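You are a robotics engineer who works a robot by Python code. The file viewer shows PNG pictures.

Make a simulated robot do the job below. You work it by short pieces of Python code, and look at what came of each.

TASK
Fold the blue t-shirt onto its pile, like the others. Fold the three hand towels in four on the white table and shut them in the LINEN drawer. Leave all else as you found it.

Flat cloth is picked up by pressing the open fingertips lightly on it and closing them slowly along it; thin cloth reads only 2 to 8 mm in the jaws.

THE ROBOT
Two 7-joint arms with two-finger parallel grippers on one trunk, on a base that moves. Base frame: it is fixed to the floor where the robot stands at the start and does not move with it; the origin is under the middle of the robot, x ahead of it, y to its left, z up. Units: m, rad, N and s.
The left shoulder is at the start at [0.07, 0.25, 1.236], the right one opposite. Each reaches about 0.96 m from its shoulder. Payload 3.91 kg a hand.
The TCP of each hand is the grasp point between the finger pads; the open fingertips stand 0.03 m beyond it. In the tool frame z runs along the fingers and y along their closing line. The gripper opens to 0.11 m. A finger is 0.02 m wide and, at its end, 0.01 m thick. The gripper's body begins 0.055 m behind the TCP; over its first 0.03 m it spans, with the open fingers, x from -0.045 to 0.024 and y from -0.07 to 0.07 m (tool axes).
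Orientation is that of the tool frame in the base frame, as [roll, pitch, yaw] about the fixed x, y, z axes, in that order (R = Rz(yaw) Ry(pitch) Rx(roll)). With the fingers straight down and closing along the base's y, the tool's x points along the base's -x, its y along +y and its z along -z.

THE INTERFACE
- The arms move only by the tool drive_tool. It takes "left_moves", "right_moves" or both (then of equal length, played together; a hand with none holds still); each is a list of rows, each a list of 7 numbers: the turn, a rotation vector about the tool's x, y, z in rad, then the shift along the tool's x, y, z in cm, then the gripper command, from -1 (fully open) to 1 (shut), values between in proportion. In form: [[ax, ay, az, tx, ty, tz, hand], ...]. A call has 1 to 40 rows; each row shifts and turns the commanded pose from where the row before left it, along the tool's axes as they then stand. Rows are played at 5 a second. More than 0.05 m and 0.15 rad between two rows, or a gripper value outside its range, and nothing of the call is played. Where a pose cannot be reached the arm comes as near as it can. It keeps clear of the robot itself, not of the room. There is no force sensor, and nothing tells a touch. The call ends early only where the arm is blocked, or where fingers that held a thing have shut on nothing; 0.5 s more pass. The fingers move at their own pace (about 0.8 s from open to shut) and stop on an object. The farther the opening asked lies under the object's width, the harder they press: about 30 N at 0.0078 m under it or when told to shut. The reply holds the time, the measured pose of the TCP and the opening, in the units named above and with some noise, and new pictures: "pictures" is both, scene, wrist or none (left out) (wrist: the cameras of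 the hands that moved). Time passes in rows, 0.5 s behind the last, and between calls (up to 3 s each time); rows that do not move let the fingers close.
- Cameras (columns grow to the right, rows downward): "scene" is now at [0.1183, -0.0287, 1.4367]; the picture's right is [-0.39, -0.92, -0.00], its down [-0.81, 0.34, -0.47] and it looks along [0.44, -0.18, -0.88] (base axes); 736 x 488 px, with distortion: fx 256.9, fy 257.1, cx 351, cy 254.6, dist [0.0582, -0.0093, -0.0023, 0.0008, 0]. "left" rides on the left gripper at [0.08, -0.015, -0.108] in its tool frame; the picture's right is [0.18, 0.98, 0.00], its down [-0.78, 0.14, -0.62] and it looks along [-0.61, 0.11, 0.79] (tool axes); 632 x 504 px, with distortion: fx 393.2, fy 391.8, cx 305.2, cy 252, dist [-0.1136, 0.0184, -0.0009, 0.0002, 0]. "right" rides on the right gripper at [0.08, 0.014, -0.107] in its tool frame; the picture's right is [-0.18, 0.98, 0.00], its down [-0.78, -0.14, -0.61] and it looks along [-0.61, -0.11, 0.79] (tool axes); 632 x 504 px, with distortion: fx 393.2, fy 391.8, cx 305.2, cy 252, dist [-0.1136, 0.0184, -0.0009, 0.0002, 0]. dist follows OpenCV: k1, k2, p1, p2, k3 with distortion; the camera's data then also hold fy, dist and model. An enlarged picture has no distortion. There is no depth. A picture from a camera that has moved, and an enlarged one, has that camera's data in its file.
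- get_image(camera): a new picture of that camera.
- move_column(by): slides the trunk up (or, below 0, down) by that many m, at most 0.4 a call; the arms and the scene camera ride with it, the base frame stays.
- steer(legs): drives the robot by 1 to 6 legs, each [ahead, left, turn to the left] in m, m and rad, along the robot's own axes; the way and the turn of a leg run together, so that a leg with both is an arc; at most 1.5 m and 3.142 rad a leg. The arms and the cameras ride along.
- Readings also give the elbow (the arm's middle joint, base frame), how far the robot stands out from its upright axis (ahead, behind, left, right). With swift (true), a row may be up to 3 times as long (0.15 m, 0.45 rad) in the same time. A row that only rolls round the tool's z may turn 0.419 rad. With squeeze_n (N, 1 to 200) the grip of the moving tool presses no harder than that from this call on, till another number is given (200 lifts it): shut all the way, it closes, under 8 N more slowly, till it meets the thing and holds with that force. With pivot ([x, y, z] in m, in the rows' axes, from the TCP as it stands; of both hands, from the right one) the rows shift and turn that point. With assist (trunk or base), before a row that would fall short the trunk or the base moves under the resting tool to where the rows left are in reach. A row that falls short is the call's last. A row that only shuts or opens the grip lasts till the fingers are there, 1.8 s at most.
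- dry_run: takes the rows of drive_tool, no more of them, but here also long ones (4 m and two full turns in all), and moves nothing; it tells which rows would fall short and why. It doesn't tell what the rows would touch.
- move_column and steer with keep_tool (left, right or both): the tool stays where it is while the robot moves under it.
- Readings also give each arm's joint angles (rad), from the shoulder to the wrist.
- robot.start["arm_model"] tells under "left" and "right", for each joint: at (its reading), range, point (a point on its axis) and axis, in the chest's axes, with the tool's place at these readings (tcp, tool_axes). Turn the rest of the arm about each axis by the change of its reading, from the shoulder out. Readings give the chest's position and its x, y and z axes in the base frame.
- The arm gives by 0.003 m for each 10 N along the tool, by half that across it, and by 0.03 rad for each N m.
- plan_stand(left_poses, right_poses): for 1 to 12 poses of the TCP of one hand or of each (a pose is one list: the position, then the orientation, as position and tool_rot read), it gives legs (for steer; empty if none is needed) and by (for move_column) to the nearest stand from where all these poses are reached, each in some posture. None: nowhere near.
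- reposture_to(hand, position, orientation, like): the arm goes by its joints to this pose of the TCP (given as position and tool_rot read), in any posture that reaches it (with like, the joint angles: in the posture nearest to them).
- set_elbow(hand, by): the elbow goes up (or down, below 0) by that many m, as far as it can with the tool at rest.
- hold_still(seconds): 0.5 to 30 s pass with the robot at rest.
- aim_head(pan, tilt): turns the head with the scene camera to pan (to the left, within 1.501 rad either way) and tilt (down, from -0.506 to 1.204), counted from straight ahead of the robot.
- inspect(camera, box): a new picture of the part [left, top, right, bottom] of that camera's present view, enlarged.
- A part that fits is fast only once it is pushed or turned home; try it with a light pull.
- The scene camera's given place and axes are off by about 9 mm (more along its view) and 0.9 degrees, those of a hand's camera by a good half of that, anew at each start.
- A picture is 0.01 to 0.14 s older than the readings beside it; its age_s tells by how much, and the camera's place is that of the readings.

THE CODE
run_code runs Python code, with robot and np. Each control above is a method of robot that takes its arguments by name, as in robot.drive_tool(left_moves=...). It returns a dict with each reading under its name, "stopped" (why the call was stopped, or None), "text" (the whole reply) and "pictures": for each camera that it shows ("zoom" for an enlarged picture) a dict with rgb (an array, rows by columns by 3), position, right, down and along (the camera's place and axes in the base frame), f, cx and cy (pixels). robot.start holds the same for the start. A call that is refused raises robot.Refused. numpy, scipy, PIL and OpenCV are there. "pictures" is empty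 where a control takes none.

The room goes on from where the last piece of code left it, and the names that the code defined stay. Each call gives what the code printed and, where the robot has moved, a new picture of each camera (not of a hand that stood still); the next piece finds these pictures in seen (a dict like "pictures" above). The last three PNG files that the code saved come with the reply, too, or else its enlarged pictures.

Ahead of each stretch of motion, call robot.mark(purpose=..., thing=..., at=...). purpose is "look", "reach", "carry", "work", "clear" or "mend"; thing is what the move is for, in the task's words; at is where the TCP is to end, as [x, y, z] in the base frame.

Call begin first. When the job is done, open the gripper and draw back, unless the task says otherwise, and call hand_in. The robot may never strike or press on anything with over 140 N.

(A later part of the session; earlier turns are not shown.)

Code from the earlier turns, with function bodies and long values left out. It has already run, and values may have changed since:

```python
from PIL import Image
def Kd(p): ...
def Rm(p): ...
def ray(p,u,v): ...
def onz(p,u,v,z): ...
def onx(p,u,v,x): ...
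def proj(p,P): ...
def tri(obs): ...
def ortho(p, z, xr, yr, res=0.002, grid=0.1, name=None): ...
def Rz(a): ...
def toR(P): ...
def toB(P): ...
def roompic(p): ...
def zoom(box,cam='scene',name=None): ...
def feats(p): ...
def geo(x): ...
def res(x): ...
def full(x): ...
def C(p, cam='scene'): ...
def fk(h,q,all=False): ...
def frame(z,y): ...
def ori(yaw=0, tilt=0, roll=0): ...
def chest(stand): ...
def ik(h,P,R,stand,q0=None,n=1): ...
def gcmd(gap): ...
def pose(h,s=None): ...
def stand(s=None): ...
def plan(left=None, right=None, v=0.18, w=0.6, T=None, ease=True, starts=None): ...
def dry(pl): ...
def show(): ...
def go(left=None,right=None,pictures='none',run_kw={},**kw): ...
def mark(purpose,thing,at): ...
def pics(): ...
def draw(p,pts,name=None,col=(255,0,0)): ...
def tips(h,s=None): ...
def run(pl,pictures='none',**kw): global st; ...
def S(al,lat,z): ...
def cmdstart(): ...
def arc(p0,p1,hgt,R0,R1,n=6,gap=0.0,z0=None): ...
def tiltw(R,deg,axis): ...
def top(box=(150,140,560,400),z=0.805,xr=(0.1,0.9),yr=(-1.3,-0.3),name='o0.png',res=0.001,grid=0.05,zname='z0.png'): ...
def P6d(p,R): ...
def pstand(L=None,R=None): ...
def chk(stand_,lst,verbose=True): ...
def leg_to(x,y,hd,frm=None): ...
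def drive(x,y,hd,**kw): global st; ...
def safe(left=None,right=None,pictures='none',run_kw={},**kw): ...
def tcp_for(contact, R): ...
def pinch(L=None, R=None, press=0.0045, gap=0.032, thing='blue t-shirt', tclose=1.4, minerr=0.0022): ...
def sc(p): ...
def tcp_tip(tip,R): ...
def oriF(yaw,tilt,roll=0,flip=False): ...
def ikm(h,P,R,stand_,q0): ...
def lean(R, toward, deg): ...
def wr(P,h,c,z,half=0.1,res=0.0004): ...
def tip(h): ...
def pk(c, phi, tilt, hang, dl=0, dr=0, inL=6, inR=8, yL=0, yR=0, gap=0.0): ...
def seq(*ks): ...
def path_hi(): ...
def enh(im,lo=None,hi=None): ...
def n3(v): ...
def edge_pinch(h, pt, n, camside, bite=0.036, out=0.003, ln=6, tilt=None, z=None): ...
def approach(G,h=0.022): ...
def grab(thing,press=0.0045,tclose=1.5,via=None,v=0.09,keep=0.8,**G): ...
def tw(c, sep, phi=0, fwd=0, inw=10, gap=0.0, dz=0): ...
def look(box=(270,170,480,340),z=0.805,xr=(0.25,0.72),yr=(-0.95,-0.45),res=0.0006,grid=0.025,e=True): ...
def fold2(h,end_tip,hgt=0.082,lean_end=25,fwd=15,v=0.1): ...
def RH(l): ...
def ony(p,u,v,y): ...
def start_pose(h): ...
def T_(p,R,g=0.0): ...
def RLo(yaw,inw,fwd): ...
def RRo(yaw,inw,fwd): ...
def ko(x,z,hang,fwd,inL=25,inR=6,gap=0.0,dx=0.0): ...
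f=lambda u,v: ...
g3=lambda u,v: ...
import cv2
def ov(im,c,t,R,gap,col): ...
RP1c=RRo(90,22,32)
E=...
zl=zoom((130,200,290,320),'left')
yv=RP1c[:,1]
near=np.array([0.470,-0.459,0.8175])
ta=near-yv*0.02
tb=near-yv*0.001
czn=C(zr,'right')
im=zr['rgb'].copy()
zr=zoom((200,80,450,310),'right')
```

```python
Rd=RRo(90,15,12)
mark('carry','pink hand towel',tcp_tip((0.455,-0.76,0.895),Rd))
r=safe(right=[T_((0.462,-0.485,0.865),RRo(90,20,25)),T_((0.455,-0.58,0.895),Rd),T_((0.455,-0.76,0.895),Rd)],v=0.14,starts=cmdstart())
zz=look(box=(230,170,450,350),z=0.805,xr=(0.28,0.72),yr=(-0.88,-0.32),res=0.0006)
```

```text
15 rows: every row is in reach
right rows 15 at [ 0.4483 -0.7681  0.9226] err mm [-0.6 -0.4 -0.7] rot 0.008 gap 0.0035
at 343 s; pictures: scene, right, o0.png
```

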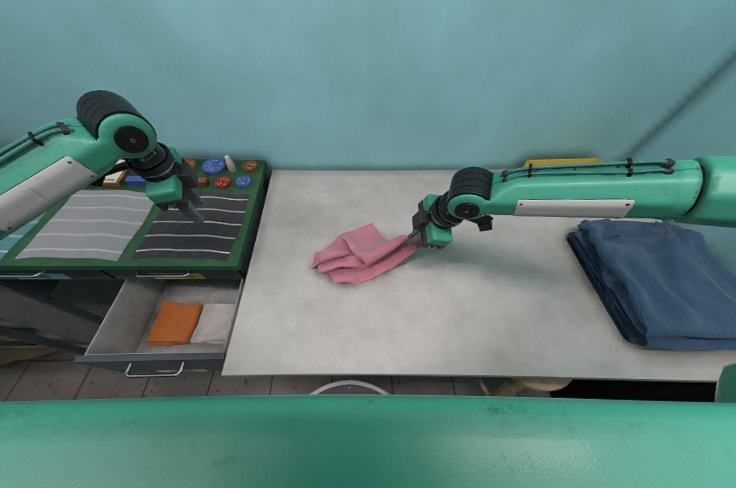

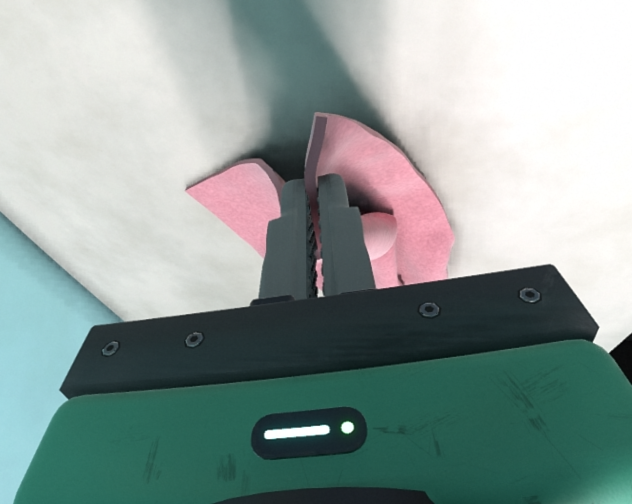

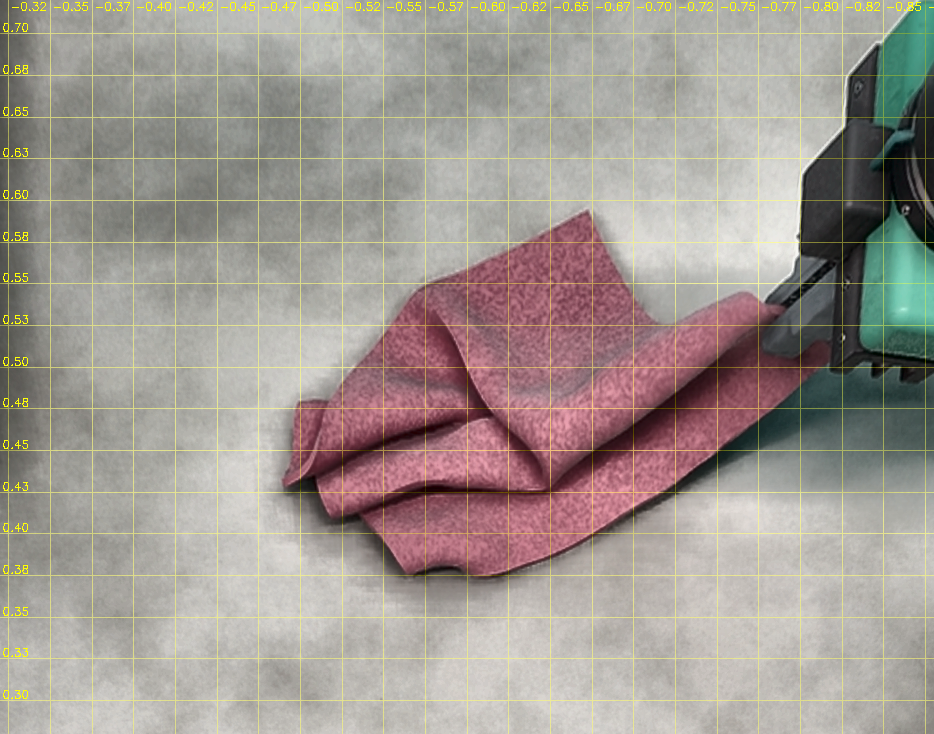

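```python
import linecache
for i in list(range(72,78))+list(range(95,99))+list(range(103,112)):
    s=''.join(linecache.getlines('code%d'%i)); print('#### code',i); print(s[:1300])
zs=zoom((320,205,430,290),'scene'); Image.fromarray(enh(zs['rgb'])).save('a.png'); cs=C(zs)
zr=zoom((160,90,480,300),'right','b.png'); cz=C(zr,'right')
```

```text
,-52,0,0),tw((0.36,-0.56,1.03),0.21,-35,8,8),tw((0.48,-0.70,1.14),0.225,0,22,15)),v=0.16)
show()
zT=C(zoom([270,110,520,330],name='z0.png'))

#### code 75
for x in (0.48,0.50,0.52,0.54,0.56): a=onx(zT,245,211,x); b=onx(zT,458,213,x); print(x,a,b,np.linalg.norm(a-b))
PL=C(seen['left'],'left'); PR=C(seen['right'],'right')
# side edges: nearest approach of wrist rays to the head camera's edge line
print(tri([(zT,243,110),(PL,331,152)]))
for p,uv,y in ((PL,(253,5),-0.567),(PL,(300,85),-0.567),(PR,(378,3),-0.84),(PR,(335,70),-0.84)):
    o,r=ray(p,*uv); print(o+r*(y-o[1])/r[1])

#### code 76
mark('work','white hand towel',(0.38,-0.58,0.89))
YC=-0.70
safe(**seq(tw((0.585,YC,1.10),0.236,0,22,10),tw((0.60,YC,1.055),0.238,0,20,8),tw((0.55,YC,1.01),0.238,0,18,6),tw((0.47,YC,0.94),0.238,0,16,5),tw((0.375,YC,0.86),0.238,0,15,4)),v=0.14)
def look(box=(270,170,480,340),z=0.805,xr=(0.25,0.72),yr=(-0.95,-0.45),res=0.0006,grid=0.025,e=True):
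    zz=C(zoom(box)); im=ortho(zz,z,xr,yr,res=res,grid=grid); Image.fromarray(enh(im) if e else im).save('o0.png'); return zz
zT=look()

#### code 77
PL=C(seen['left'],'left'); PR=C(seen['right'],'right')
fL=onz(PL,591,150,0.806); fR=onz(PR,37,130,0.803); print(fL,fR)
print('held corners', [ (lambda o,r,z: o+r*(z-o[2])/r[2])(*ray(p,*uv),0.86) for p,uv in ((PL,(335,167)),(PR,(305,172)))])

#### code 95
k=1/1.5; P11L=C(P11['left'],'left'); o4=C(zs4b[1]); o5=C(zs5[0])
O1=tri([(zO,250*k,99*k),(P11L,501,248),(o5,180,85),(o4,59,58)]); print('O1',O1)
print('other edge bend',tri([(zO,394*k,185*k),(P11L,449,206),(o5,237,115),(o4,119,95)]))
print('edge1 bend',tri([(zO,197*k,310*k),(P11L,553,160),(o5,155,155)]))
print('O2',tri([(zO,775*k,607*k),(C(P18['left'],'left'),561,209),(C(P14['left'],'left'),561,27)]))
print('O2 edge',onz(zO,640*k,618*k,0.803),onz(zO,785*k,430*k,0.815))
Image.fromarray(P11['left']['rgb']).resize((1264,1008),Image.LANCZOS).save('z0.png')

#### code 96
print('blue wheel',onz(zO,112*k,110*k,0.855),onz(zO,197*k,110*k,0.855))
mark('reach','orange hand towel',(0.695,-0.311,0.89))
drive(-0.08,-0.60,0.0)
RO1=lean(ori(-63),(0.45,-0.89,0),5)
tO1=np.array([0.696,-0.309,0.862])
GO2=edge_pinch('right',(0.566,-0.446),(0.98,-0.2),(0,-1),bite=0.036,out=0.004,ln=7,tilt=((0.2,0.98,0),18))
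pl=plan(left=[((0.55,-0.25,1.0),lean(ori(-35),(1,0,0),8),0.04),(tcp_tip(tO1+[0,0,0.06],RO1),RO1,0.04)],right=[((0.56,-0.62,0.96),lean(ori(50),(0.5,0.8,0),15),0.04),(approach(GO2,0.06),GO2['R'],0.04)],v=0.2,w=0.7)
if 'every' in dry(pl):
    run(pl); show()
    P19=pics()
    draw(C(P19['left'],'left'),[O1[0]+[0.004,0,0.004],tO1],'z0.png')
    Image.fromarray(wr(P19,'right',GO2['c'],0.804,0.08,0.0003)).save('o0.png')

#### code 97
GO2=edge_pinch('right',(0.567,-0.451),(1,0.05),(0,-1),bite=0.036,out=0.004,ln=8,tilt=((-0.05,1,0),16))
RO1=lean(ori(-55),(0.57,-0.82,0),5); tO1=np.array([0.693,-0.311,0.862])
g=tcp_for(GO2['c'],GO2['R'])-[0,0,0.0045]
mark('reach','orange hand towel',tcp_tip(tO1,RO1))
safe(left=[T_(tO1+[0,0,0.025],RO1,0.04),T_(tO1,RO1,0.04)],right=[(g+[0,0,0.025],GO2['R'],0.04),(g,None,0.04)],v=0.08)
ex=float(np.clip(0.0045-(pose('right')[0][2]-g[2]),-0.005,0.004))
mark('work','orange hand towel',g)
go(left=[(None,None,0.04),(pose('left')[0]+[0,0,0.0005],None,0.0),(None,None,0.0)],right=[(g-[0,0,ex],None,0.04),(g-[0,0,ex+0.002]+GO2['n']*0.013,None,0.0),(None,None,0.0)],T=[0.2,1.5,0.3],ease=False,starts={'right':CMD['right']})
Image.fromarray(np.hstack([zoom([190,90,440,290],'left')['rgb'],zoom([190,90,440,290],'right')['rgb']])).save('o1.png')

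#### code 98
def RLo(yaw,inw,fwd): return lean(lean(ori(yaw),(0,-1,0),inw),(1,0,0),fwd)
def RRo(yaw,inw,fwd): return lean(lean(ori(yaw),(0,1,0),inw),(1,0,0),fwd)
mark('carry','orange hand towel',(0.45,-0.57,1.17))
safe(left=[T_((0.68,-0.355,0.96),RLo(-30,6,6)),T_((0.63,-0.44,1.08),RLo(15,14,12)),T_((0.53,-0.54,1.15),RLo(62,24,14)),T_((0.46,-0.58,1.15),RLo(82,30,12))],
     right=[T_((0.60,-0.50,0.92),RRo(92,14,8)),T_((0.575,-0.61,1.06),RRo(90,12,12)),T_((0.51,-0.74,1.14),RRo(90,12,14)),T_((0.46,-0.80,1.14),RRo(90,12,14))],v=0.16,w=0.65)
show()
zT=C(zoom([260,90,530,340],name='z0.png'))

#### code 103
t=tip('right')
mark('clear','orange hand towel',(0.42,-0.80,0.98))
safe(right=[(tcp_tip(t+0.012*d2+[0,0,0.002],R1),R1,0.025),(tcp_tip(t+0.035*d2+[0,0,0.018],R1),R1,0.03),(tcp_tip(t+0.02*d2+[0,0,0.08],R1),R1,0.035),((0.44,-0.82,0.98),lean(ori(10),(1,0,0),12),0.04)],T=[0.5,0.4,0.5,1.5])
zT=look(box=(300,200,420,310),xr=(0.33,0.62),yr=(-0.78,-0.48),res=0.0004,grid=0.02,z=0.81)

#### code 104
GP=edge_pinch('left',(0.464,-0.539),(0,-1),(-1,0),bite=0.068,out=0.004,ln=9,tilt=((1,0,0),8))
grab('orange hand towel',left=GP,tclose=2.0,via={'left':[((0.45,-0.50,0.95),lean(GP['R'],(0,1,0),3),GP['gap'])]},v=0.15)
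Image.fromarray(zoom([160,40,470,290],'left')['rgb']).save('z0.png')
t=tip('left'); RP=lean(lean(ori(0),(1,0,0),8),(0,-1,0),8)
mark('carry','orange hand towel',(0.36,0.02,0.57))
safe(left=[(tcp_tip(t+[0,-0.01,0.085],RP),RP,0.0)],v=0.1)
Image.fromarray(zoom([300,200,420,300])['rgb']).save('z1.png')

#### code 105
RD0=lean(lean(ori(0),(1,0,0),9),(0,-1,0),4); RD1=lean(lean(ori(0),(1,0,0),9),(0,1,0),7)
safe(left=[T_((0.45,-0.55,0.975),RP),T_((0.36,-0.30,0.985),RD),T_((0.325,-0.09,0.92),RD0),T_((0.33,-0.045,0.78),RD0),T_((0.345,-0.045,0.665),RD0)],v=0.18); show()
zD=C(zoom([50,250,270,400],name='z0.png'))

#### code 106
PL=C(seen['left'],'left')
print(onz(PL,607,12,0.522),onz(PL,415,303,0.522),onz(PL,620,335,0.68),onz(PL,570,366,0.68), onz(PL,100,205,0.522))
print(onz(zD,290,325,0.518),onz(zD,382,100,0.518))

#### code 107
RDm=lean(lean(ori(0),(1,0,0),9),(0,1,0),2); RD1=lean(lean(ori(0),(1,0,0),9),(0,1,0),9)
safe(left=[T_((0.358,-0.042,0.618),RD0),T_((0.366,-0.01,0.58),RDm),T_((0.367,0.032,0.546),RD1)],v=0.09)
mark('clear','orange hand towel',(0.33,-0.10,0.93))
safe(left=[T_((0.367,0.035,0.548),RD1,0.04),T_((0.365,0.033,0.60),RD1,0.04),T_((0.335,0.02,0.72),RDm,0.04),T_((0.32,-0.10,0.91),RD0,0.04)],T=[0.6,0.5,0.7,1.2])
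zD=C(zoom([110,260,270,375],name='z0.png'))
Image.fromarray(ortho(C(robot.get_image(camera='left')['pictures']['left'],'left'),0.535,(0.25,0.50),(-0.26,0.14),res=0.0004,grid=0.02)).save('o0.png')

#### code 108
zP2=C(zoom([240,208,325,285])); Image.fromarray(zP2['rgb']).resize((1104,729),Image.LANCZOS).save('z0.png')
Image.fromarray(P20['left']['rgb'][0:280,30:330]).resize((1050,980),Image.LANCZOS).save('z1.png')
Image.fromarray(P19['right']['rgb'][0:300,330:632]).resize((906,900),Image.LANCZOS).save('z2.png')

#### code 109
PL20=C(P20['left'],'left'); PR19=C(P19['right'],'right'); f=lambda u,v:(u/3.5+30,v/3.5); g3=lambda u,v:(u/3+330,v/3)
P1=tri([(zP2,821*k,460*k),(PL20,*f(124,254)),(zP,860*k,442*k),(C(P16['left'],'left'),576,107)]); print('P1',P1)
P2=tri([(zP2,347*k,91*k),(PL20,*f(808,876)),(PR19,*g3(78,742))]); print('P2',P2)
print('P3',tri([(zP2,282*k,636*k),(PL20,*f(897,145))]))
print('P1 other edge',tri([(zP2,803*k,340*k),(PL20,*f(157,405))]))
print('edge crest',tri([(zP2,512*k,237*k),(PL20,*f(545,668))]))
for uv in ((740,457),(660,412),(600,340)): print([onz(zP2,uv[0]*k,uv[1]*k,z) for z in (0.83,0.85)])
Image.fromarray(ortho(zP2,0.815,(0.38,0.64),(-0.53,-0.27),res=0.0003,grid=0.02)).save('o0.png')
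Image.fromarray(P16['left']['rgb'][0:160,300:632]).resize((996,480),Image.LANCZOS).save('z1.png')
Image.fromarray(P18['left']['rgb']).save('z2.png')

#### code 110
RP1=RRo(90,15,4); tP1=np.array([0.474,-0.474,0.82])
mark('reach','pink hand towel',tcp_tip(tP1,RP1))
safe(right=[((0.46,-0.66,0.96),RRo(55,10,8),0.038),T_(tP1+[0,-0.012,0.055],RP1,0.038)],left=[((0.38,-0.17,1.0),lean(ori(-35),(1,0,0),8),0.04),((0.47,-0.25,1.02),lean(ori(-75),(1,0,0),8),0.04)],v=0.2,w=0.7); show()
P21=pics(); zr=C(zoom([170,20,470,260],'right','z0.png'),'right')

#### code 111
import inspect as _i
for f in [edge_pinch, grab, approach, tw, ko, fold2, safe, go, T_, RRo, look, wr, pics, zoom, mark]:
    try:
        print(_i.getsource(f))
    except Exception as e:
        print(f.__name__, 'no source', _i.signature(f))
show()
at 343 s; pictures: a.png, b.png
```

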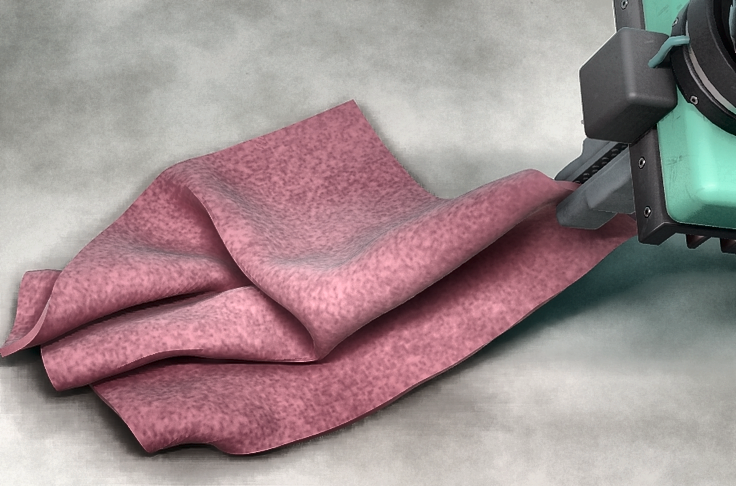

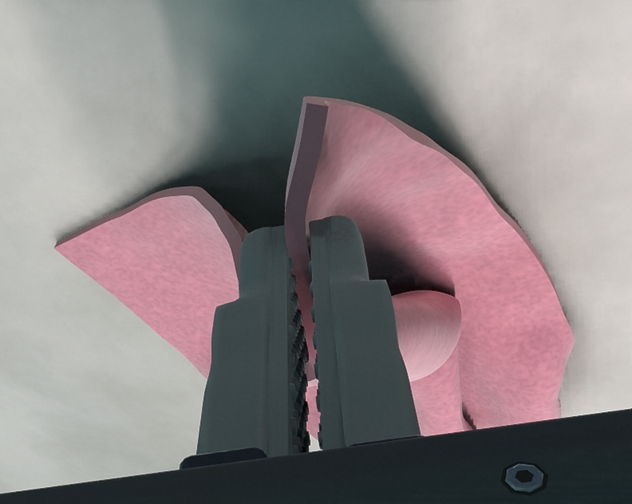

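```python
P2,e=tri([(cs,353,99),(cz,56,246)]); print(P2,e)
E1=onz(cs,440,196,0.803); E3=onz(cs,250,137,0.807); print(E1,E3)
print('bend',tri([(cs,445,198),(cz,190,189)]))
d1=n3(onz(cs,415,177,0.801)-onz(cs,353,99,0.801)); d3=n3(onz(cs,280,125,0.803)-onz(cs,353,99,0.801)); print(d1,d3,np.degrees(np.arctan2(d1[1],d1[0])),np.degrees(np.arctan2(d3[1],d3[0])))
n=np.array([d1[1],-d1[0],0]); n*=np.sign(n@d3); print(n)
pt=onz(cs,353,99,0.80)+d1*0.02
GL=edge_pinch('left',pt[:2],n[:2],-d1[:2],bite=0.034,out=0.004,ln=8,tilt=((1,-0.5,0),8))
print(GL)
pl=plan(left=[((0.53,-0.46,1.0),lean(ori(-110),(1,0,0),8),0.038),(approach(GL,0.06),GL['R'],0.038)],v=0.2,w=0.7); print(dry(pl))
```

```text
[ 0.5895 -0.6727  0.8046] [0.003590366882160026, 0.003590366882159842]
[ 0.5283 -0.7166  0.803 ] [ 0.5652 -0.6151  0.807 ]
bend (array([ 0.5116, -0.716 ,  0.8209]), [0.0018079813305686351, 0.0018079813305686234])
[-0.8697 -0.4936  0.    ] [-0.441   0.8975  0.    ] -150.42315919223452 116.1700347528417
[-0.4936  0.8697  0.    ]
{'c': array([ 0.5732, -0.6703,  0.8045]), 'R': array([[ 0.8648,  0.499 ,  0.0556],
       [ 0.496 , -0.8663,  0.0589],
       [ 0.0775, -0.0234, -0.9967]]), 'n': array([-0.4936,  0.8697,  0.    ]), 'gap': 0.038000000000000006, 'ln': 8}
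14 rows: every row is in reach
every row is in reach
at 343 s; pictures: scene
```

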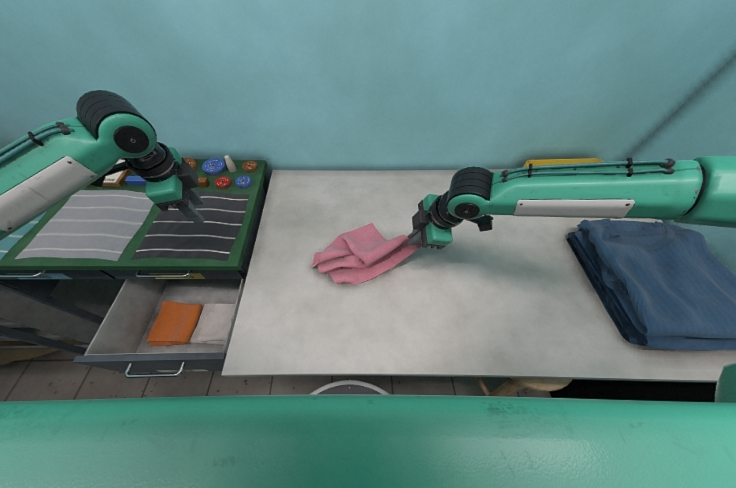

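```python
GL=edge_pinch('left',pt[:2],n[:2],-d1[:2],bite=0.034,out=0.004,ln=8,tilt=(d1,3))
mark('reach','pink hand towel',tcp_for(GL['c'],GL['R']))
r=safe(left=[((0.54,-0.47,0.99),lean(ori(-112),(1,0,0),5),0.038),(approach(GL,0.055),GL['R'],0.038)],v=0.2,w=0.7)
show()
P23=pics(); im=wr(P23,'left',GL['c'],0.802,0.08,0.00025); Image.fromarray(im).save('o0.png')
cl=C(P23['left'],'left'); im=P23['left']['rgb'].copy(); ov(im,cl,GL['c'],GL['R'],GL['gap'],(0,0,255)); Image.fromarray(im).resize((1264,1008),Image.LANCZOS).save('a.png')
```

```text
14 rows: every row is in reach
left rows 14 at [ 0.5714 -0.6761  0.889 ] err mm [-0.7 -0.3 -0.5] rot 0.006 gap 0.037
left [ 0.5714 -0.6761  0.889 ] z [-0.11  0.1  -0.99] y [ 0.48 -0.87 -0.14] gap 0.037 q [1.213, -0.07, -1.356, 0.937, 1.178, -1.686, -1.656] elb [ 0.37 -0.4   1.1 ]
right [ 0.4483 -0.7688  0.9219] z [ 0.2   0.27 -0.94] y [-0.98 -0.   -0.21] gap 0.0035 q [1.573, 0.852, -1.946, 2.046, 1.271, -0.916, -0.319] elb [ 0.27 -1.14  1.23]
stand [-0.079 -0.599 -0.003  1.234] t 347.1 out [0.75, 0.29, 0.31, 0.62]
at 347 s; pictures: scene, left, o0.png, a.png
```

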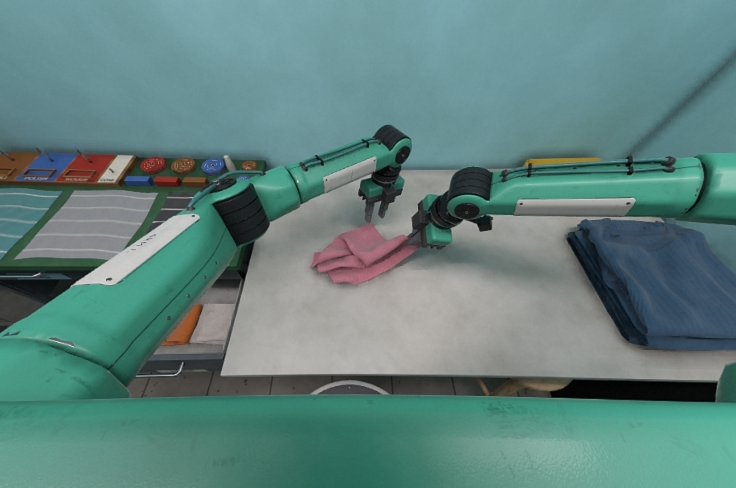

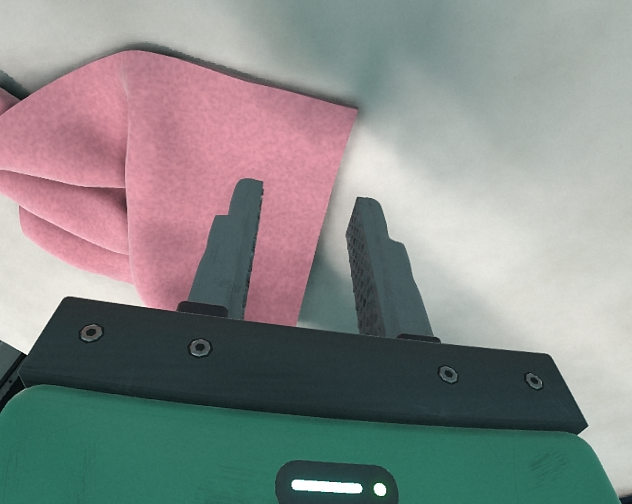

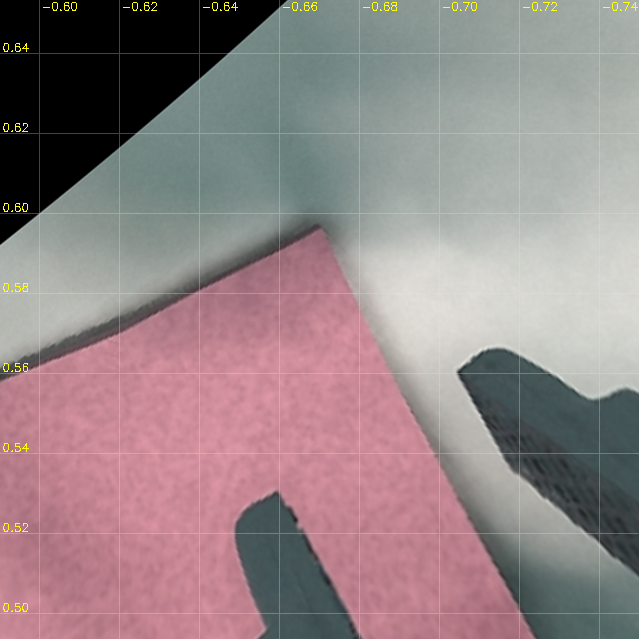

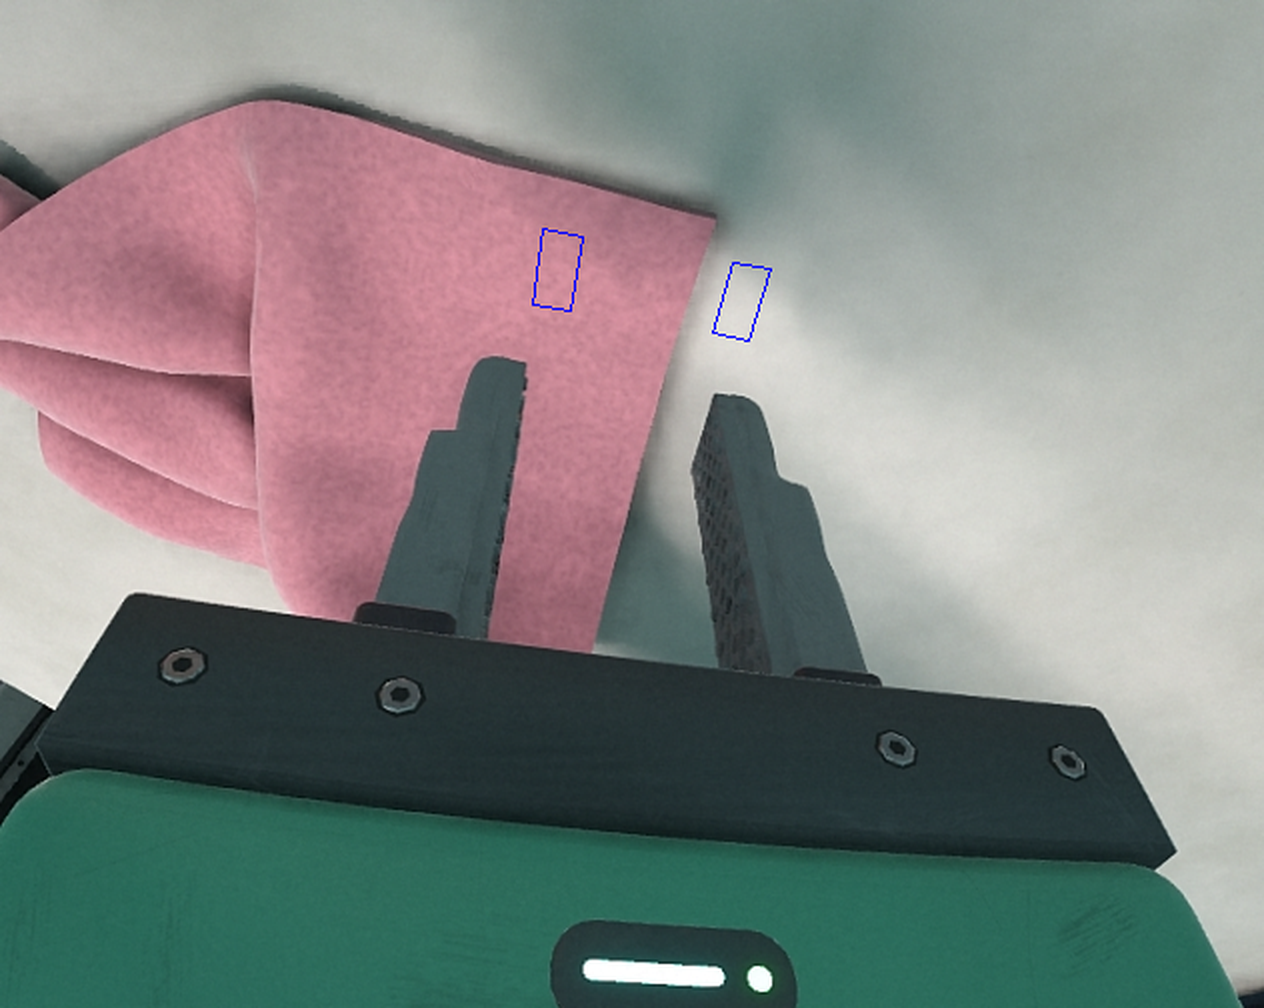

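```python
cP2=onz(cl,357.5,109,0.8035); e2=onz(cl,310,272,0.806); print(cP2,e2)
d1=n3(e2-cP2); n=np.array([d1[1],-d1[0],0]); n*=np.sign(n[1]); print(d1,n)
pt=cP2+d1*0.021
GL=edge_pinch('left',pt[:2],n[:2],-d1[:2],bite=0.033,out=0.004,ln=8,tilt=(d1,3))
grab('pink hand towel',left=GL,keep=0.8)
print(tip('left'),tip('right'),np.linalg.norm(tip('left')-tip('right')))
zl=zoom((190,90,440,290),'left','a.png')
```

```text
[ 0.5969 -0.6701  0.8035] [ 0.5002 -0.7208  0.806 ]
[-0.8857 -0.4643  0.    ] [-0.4643  0.8857  0.    ]
6 rows: every row is in reach
left rows 6 at [ 0.5695 -0.6721  0.8338] err mm [-0.8  0.3  3.9] rot 0.007 gap 0.0368
left rows 10 at [ 0.5652 -0.6633  0.8325] err mm [ 0.4 -1.2  5.2] rot 0.006 gap 0.0062
[ 0.562  -0.6605  0.8028] [ 0.4537 -0.7609  0.8936] 0.17330938574070265
at 356 s; pictures: scene, left, a.png
```

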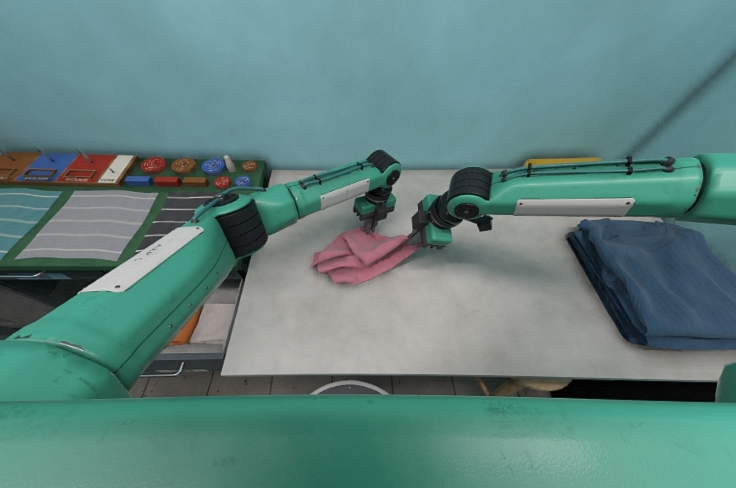

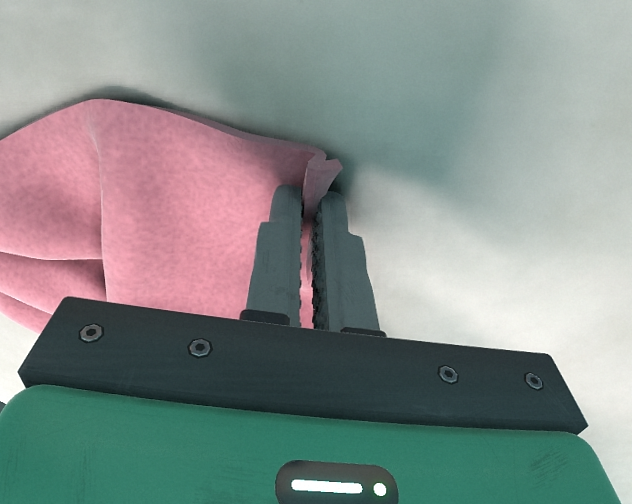

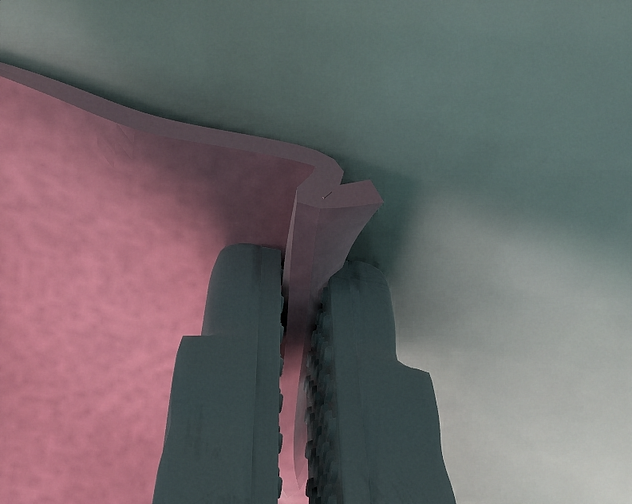

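```python
YC=-0.70
mark('carry','pink hand towel',(0.53,-0.60,1.165))
r=safe(left=[T_((0.555,-0.648,0.90),RLo(-142,2,0)),T_((0.535,-0.615,1.04),RLo(-115,8,10)),T_((0.53,YC+0.105,1.135),RLo(-90,12,20))],
       right=[T_((0.462,-0.775,0.95),RRo(92,14,12)),T_((0.495,-0.795,1.07),RRo(92,13,16)),T_((0.53,YC-0.105,1.15),RRo(90,12,20))],v=0.16,w=0.65,starts=cmdstart())
show()
zT=C(zoom([270,100,520,320],name='z0.png'))
```

```text
14 rows: every row is in reach
left rows 14 at [ 0.519  -0.5881  1.1627] err mm [-1.   0.6  0.1] rot 0.006 gap 0.0039
right rows 14 at [ 0.519  -0.8135  1.1763] err mm [-1.  -2.3 -1.3] rot 0.008 gap 0.0035
left [ 0.519  -0.5881  1.1627] z [ 0.33 -0.21 -0.92] y [ 0.94 -0.    0.34] gap 0.0039 q [1.365, 0.351, -1.035, 1.805, 1.173, -1.761, -0.333] elb [ 0.37 -0.23  1.17]
right [ 0.519  -0.8135  1.1763] z [ 0.33  0.21 -0.92] y [-0.94  0.   -0.34] gap 0.0035 q [1.95, 0.909, -1.728, 1.922, 1.662, -1.257, -0.585] elb [ 0.23 -1.15  1.33]
stand [-0.079 -0.599 -0.003  1.234] t 359.0 out [0.63, 0.29, 0.45, 0.63]
at 359 s; pictures: scene, right, left, z0.png
```

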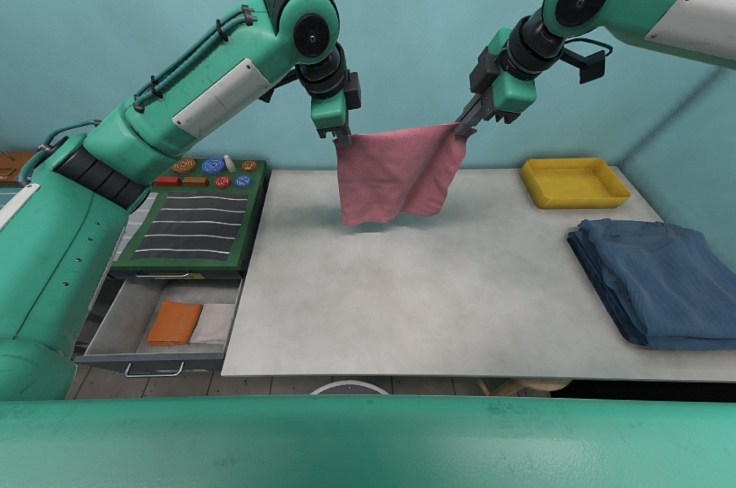

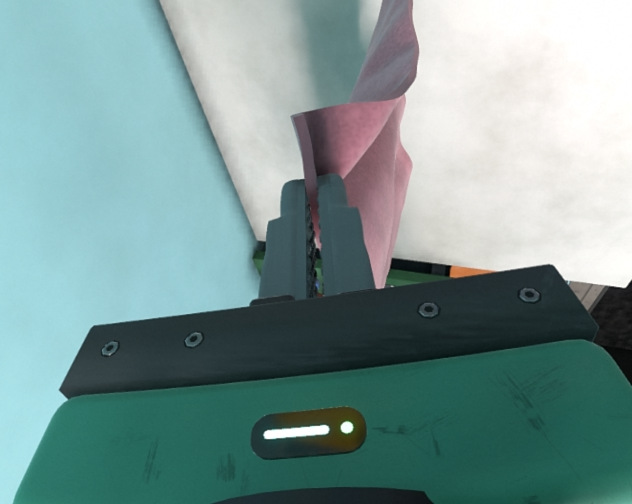

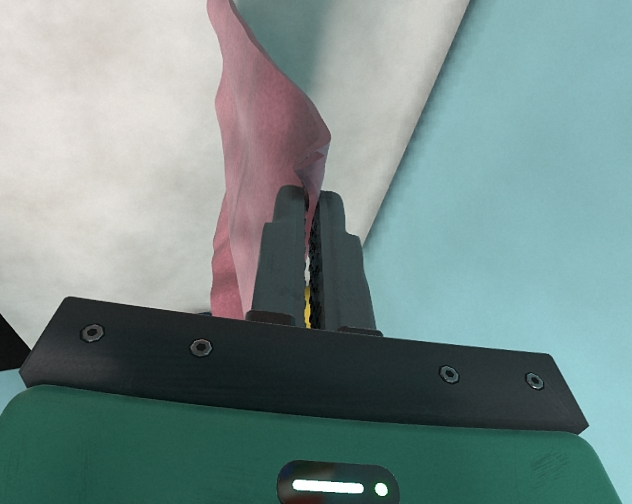

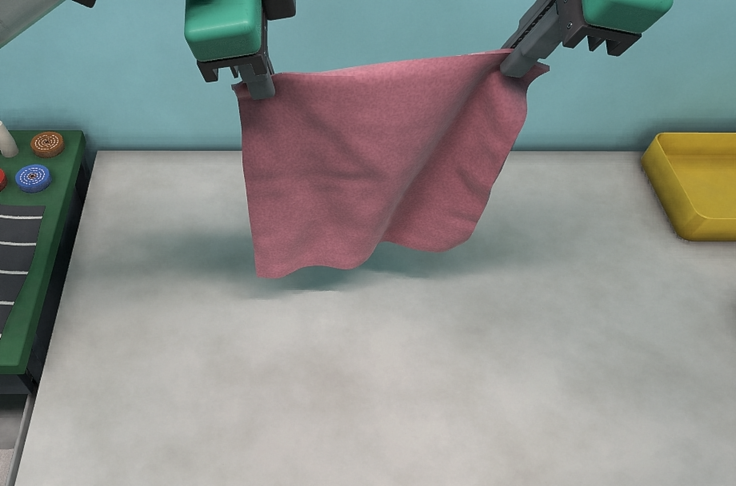

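```python
zl=zoom((230,90,400,270),'left'); zr=zoom((240,80,440,270),'right')
Image.fromarray(np.hstack([enh(zl['rgb']),enh(zr['rgb'])])).save('a.png')
za=zoom((325,120,375,165)); zb=zoom((435,105,490,155)); Image.fromarray(np.hstack([enh(za['rgb']),enh(zb['rgb'])])).save('b.png')
im=ortho_x=None
for nm,uv in (('TL',(232,86)),('TR',(549,67)),('BL',(258,277)),('BR',(468,241)),('Bm',(352,269)),('edge by R',(505,50)),('edge mid',(390,62)),('edge by L',(280,73))):
    print(nm,onx(zT,*uv,0.53),onx(zT,*uv,0.52))
print(tip('left'),tip('right'))
```

```text
TL [ 0.53   -0.5688  1.129 ] [ 0.52   -0.5696  1.1356]
TR [ 0.53   -0.8438  1.1473] [ 0.52   -0.8387  1.1536]
BL [ 0.53   -0.5868  0.8608] [ 0.52   -0.5871  0.8732]
BR [ 0.53   -0.8363  0.9281] [ 0.52   -0.8314  0.939 ]
Bm [ 0.53   -0.7051  0.8767] [ 0.52   -0.703   0.8887]
edge by R [ 0.53   -0.8006  1.1625] [ 0.52   -0.7964  1.1684]
edge mid [ 0.53   -0.7056  1.1517] [ 0.52   -0.7034  1.1579]
edge by L [ 0.53   -0.6114  1.1415] [ 0.52   -0.6112  1.1478]
[ 0.529  -0.5945  1.1352] [ 0.5289 -0.8071  1.1487]
at 363 s; pictures: a.png, b.png
```

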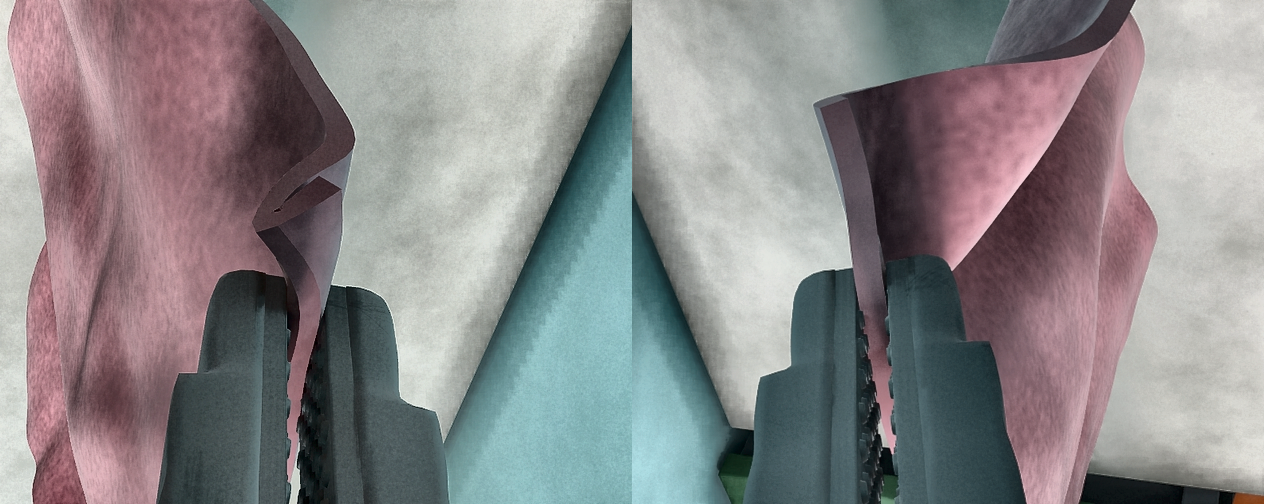

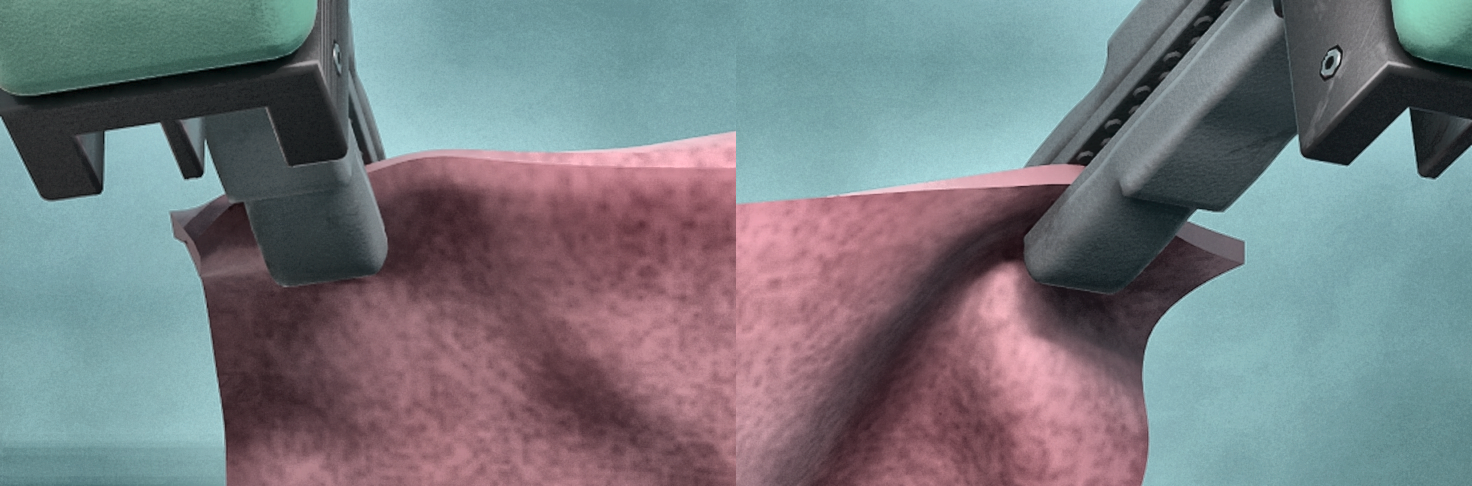

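```python
sp=0.222
def kp(x,z,hang,fwd,inL=2,inR=-4,gap=0.0,dx=0.0,fR=None):
    return T_((x+dx,YC+sp/2,z),RLo(-90,inL,fwd),gap),T_((x,YC-sp/2,z+0.009*hang),RRo(90,inR,fwd if fR is None else fR),gap)
mark('carry','pink hand towel',(0.575,-0.59,1.13))
r=safe(**seq(kp(0.585,1.10,1,20)),v=0.08,starts=cmdstart())
zT=C(zoom([270,100,520,320],name='z0.png'))
```

```text
7 rows: every row is in reach
left rows 7 at [ 0.5735 -0.5884  1.1286] err mm [-1.2 -0.4  0.4] rot 0.01 gap 0.0039
right rows 7 at [ 0.5735 -0.8096  1.1348] err mm [-1.3 -0.7 -2.3] rot 0.01 gap 0.0035
at 365 s; pictures: scene, right, left, z0.png
```

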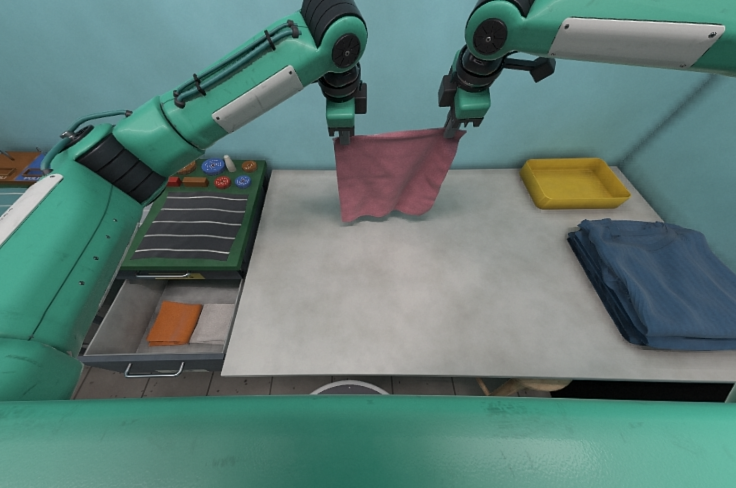

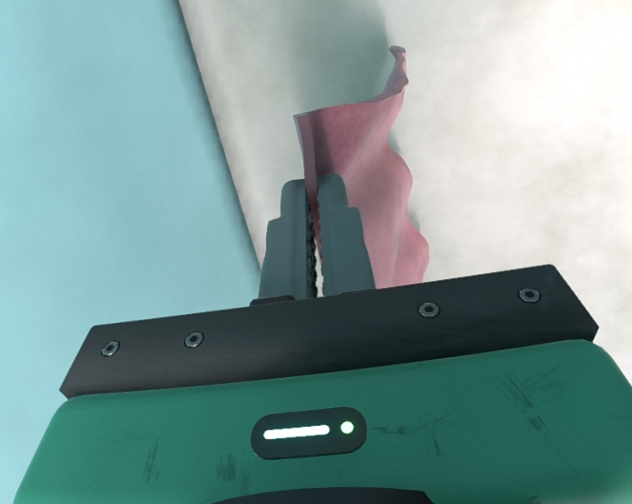

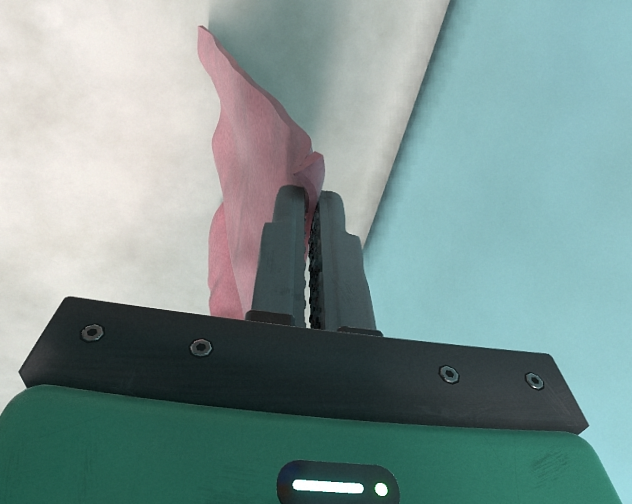

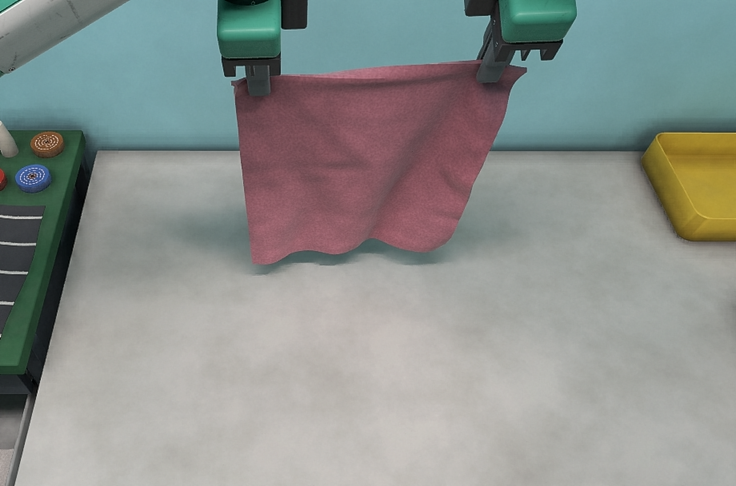

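```python
PL=C(seen['left'],'left'); PR=C(seen['right'],'right')
print('BL',tri([(zT,252,263),(PL,199,27)])); print('BR',tri([(zT,451,237),(PR,391,48)]))
print('TL',tri([(zT,232,82),(PL,313,152)])); print('TR',tri([(zT,527,69),(PR,295,116)]))
for uv in ((252,263),(300,250),(345,254),(372,238),(420,252),(451,237)): print(onz(zT,*uv,0.835))
```

```text
BL (array([ 0.5741, -0.578 ,  0.837 ]), [0.00043170170427691705, 0.0004317017042773316])
BR (array([ 0.5875, -0.8354,  0.8772]), [0.0044701114529203355, 0.004470111452920096])
TL (array([ 0.5826, -0.5646,  1.0981]), [0.0006449377145210138, 0.0006449377145212519])
TR (array([ 0.5798, -0.8479,  1.1152]), [0.0008294782884855586, 0.0008294782884852134])
[ 0.5756 -0.5775  0.835 ]
[ 0.599  -0.6433  0.835 ]
[ 0.5917 -0.705   0.835 ]
[ 0.6213 -0.7449  0.835 ]
[ 0.5954 -0.8086  0.835 ]
[ 0.6232 -0.8561  0.835 ]
at 365 s; pictures: none, as the robot has not moved
```

```python
sp=0.224
mark('work','pink hand towel',(0.36,-0.59,0.89))
r=safe(**seq(kp(0.60,1.062,1,20),kp(0.55,1.012,1,18),kp(0.465,0.942,0.8,15),kp(0.355,0.86,0.5,12,dx=0.004)),v=0.14,starts=cmdstart())
zT=look(box=(270,180,490,370),xr=(0.25,0.72))
```

```text
16 rows: every row is in reach
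left rows 16 at [ 0.3521 -0.5879  0.8905] err mm [-0.7 -0.9  1.2] rot 0.013 gap 0.0039
right rows 16 at [ 0.3484 -0.8094  0.8923] err mm [-0.4  0.5 -1.5] rot 0.009 gap 0.0035
at 369 s; pictures: scene, right, left, o0.png
```

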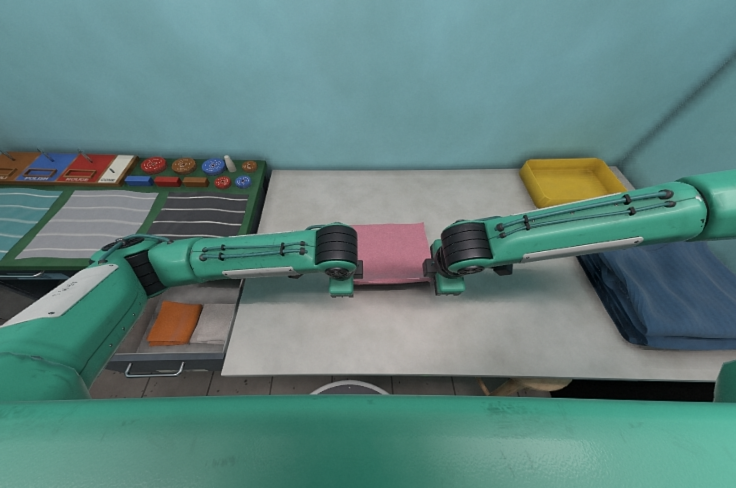

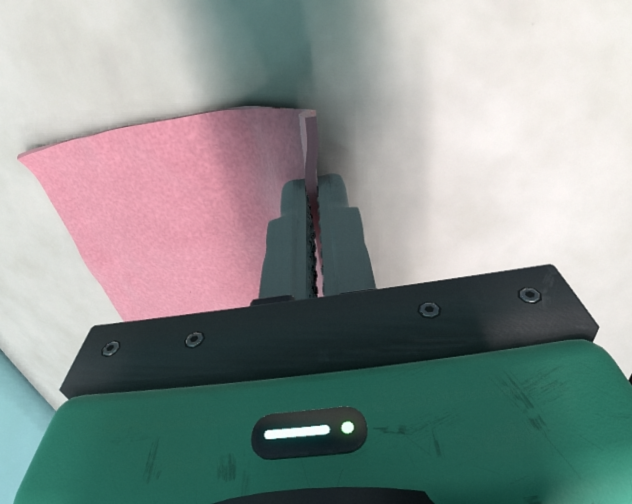

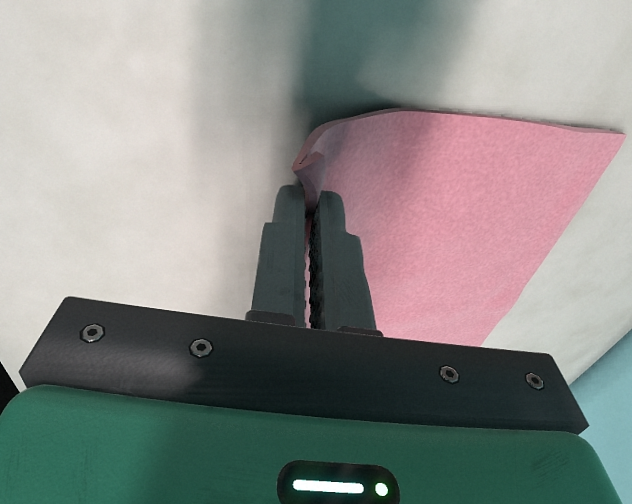

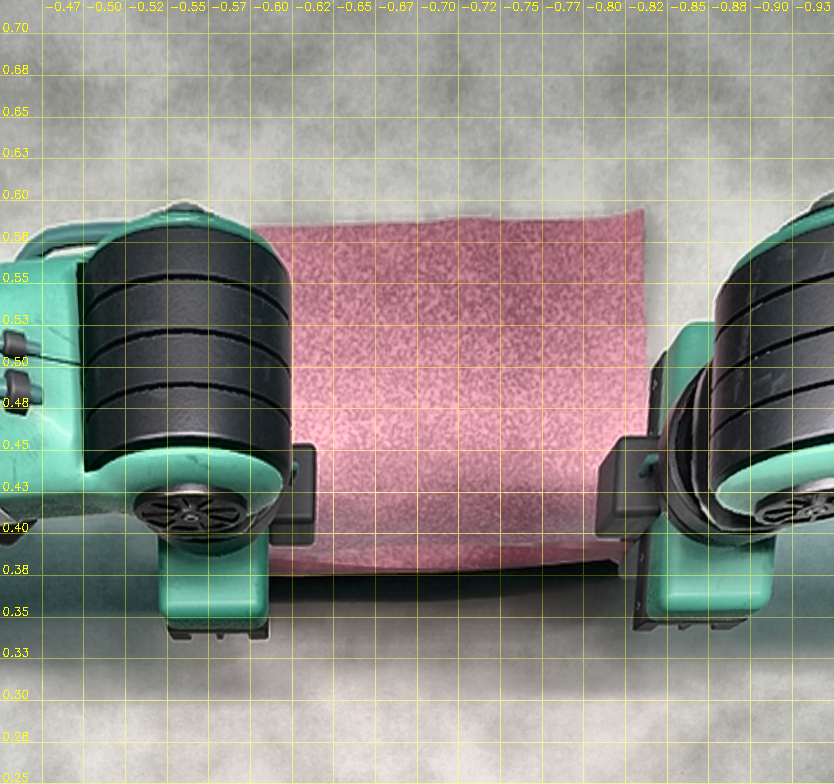

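```python
PL=C(seen['left'],'left'); PR=C(seen['right'],'right')
for z in (0.80,0.803,0.806): print(z,onz(PL,625,134,z),onz(PR,18,157,z))
u=np.ravel(proj(zT,np.array([0.594,-0.836,0.805]))); print(tri([(zT,*u),(PR,18,157)]))
print('side L',[onz(PL,*uv,0.803).round(3) for uv in ((560,126),(480,117),(410,110))]); print('side R',[onz(PR,*uv,0.80).round(3) for uv in ((90,136),(170,119),(240,107))])
print('far L',onz(PL,520,289,0.803),'far R',onz(PR,80,253,0.80))
zl=zoom((230,90,400,270),'left'); zr=zoom((240,80,440,270),'right')
Image.fromarray(np.hstack([enh(zl['rgb']),enh(zr['rgb'])])).save('a.png')
```

```text
0.8 [ 0.5915 -0.5578  0.8   ] [ 0.5877 -0.828   0.8   ]
0.803 [ 0.5871 -0.5569  0.803 ] [ 0.5837 -0.8288  0.803 ]
0.806 [ 0.5827 -0.556   0.806 ] [ 0.5796 -0.8296  0.806 ]
(array([ 0.5862, -0.8314,  0.807 ]), [0.005375670357971143, 0.005375670357971057])
side L [array([ 0.527, -0.559,  0.803]), array([ 0.466, -0.562,  0.803]), array([ 0.422, -0.563,  0.803])]
side R [array([ 0.513, -0.834,  0.8  ]), array([ 0.45 , -0.836,  0.8  ]), array([ 0.405, -0.837,  0.8  ])]
far L [ 0.5909 -0.7083  0.803 ] far R [ 0.5796 -0.7412  0.8   ]
at 371 s; pictures: a.png
```

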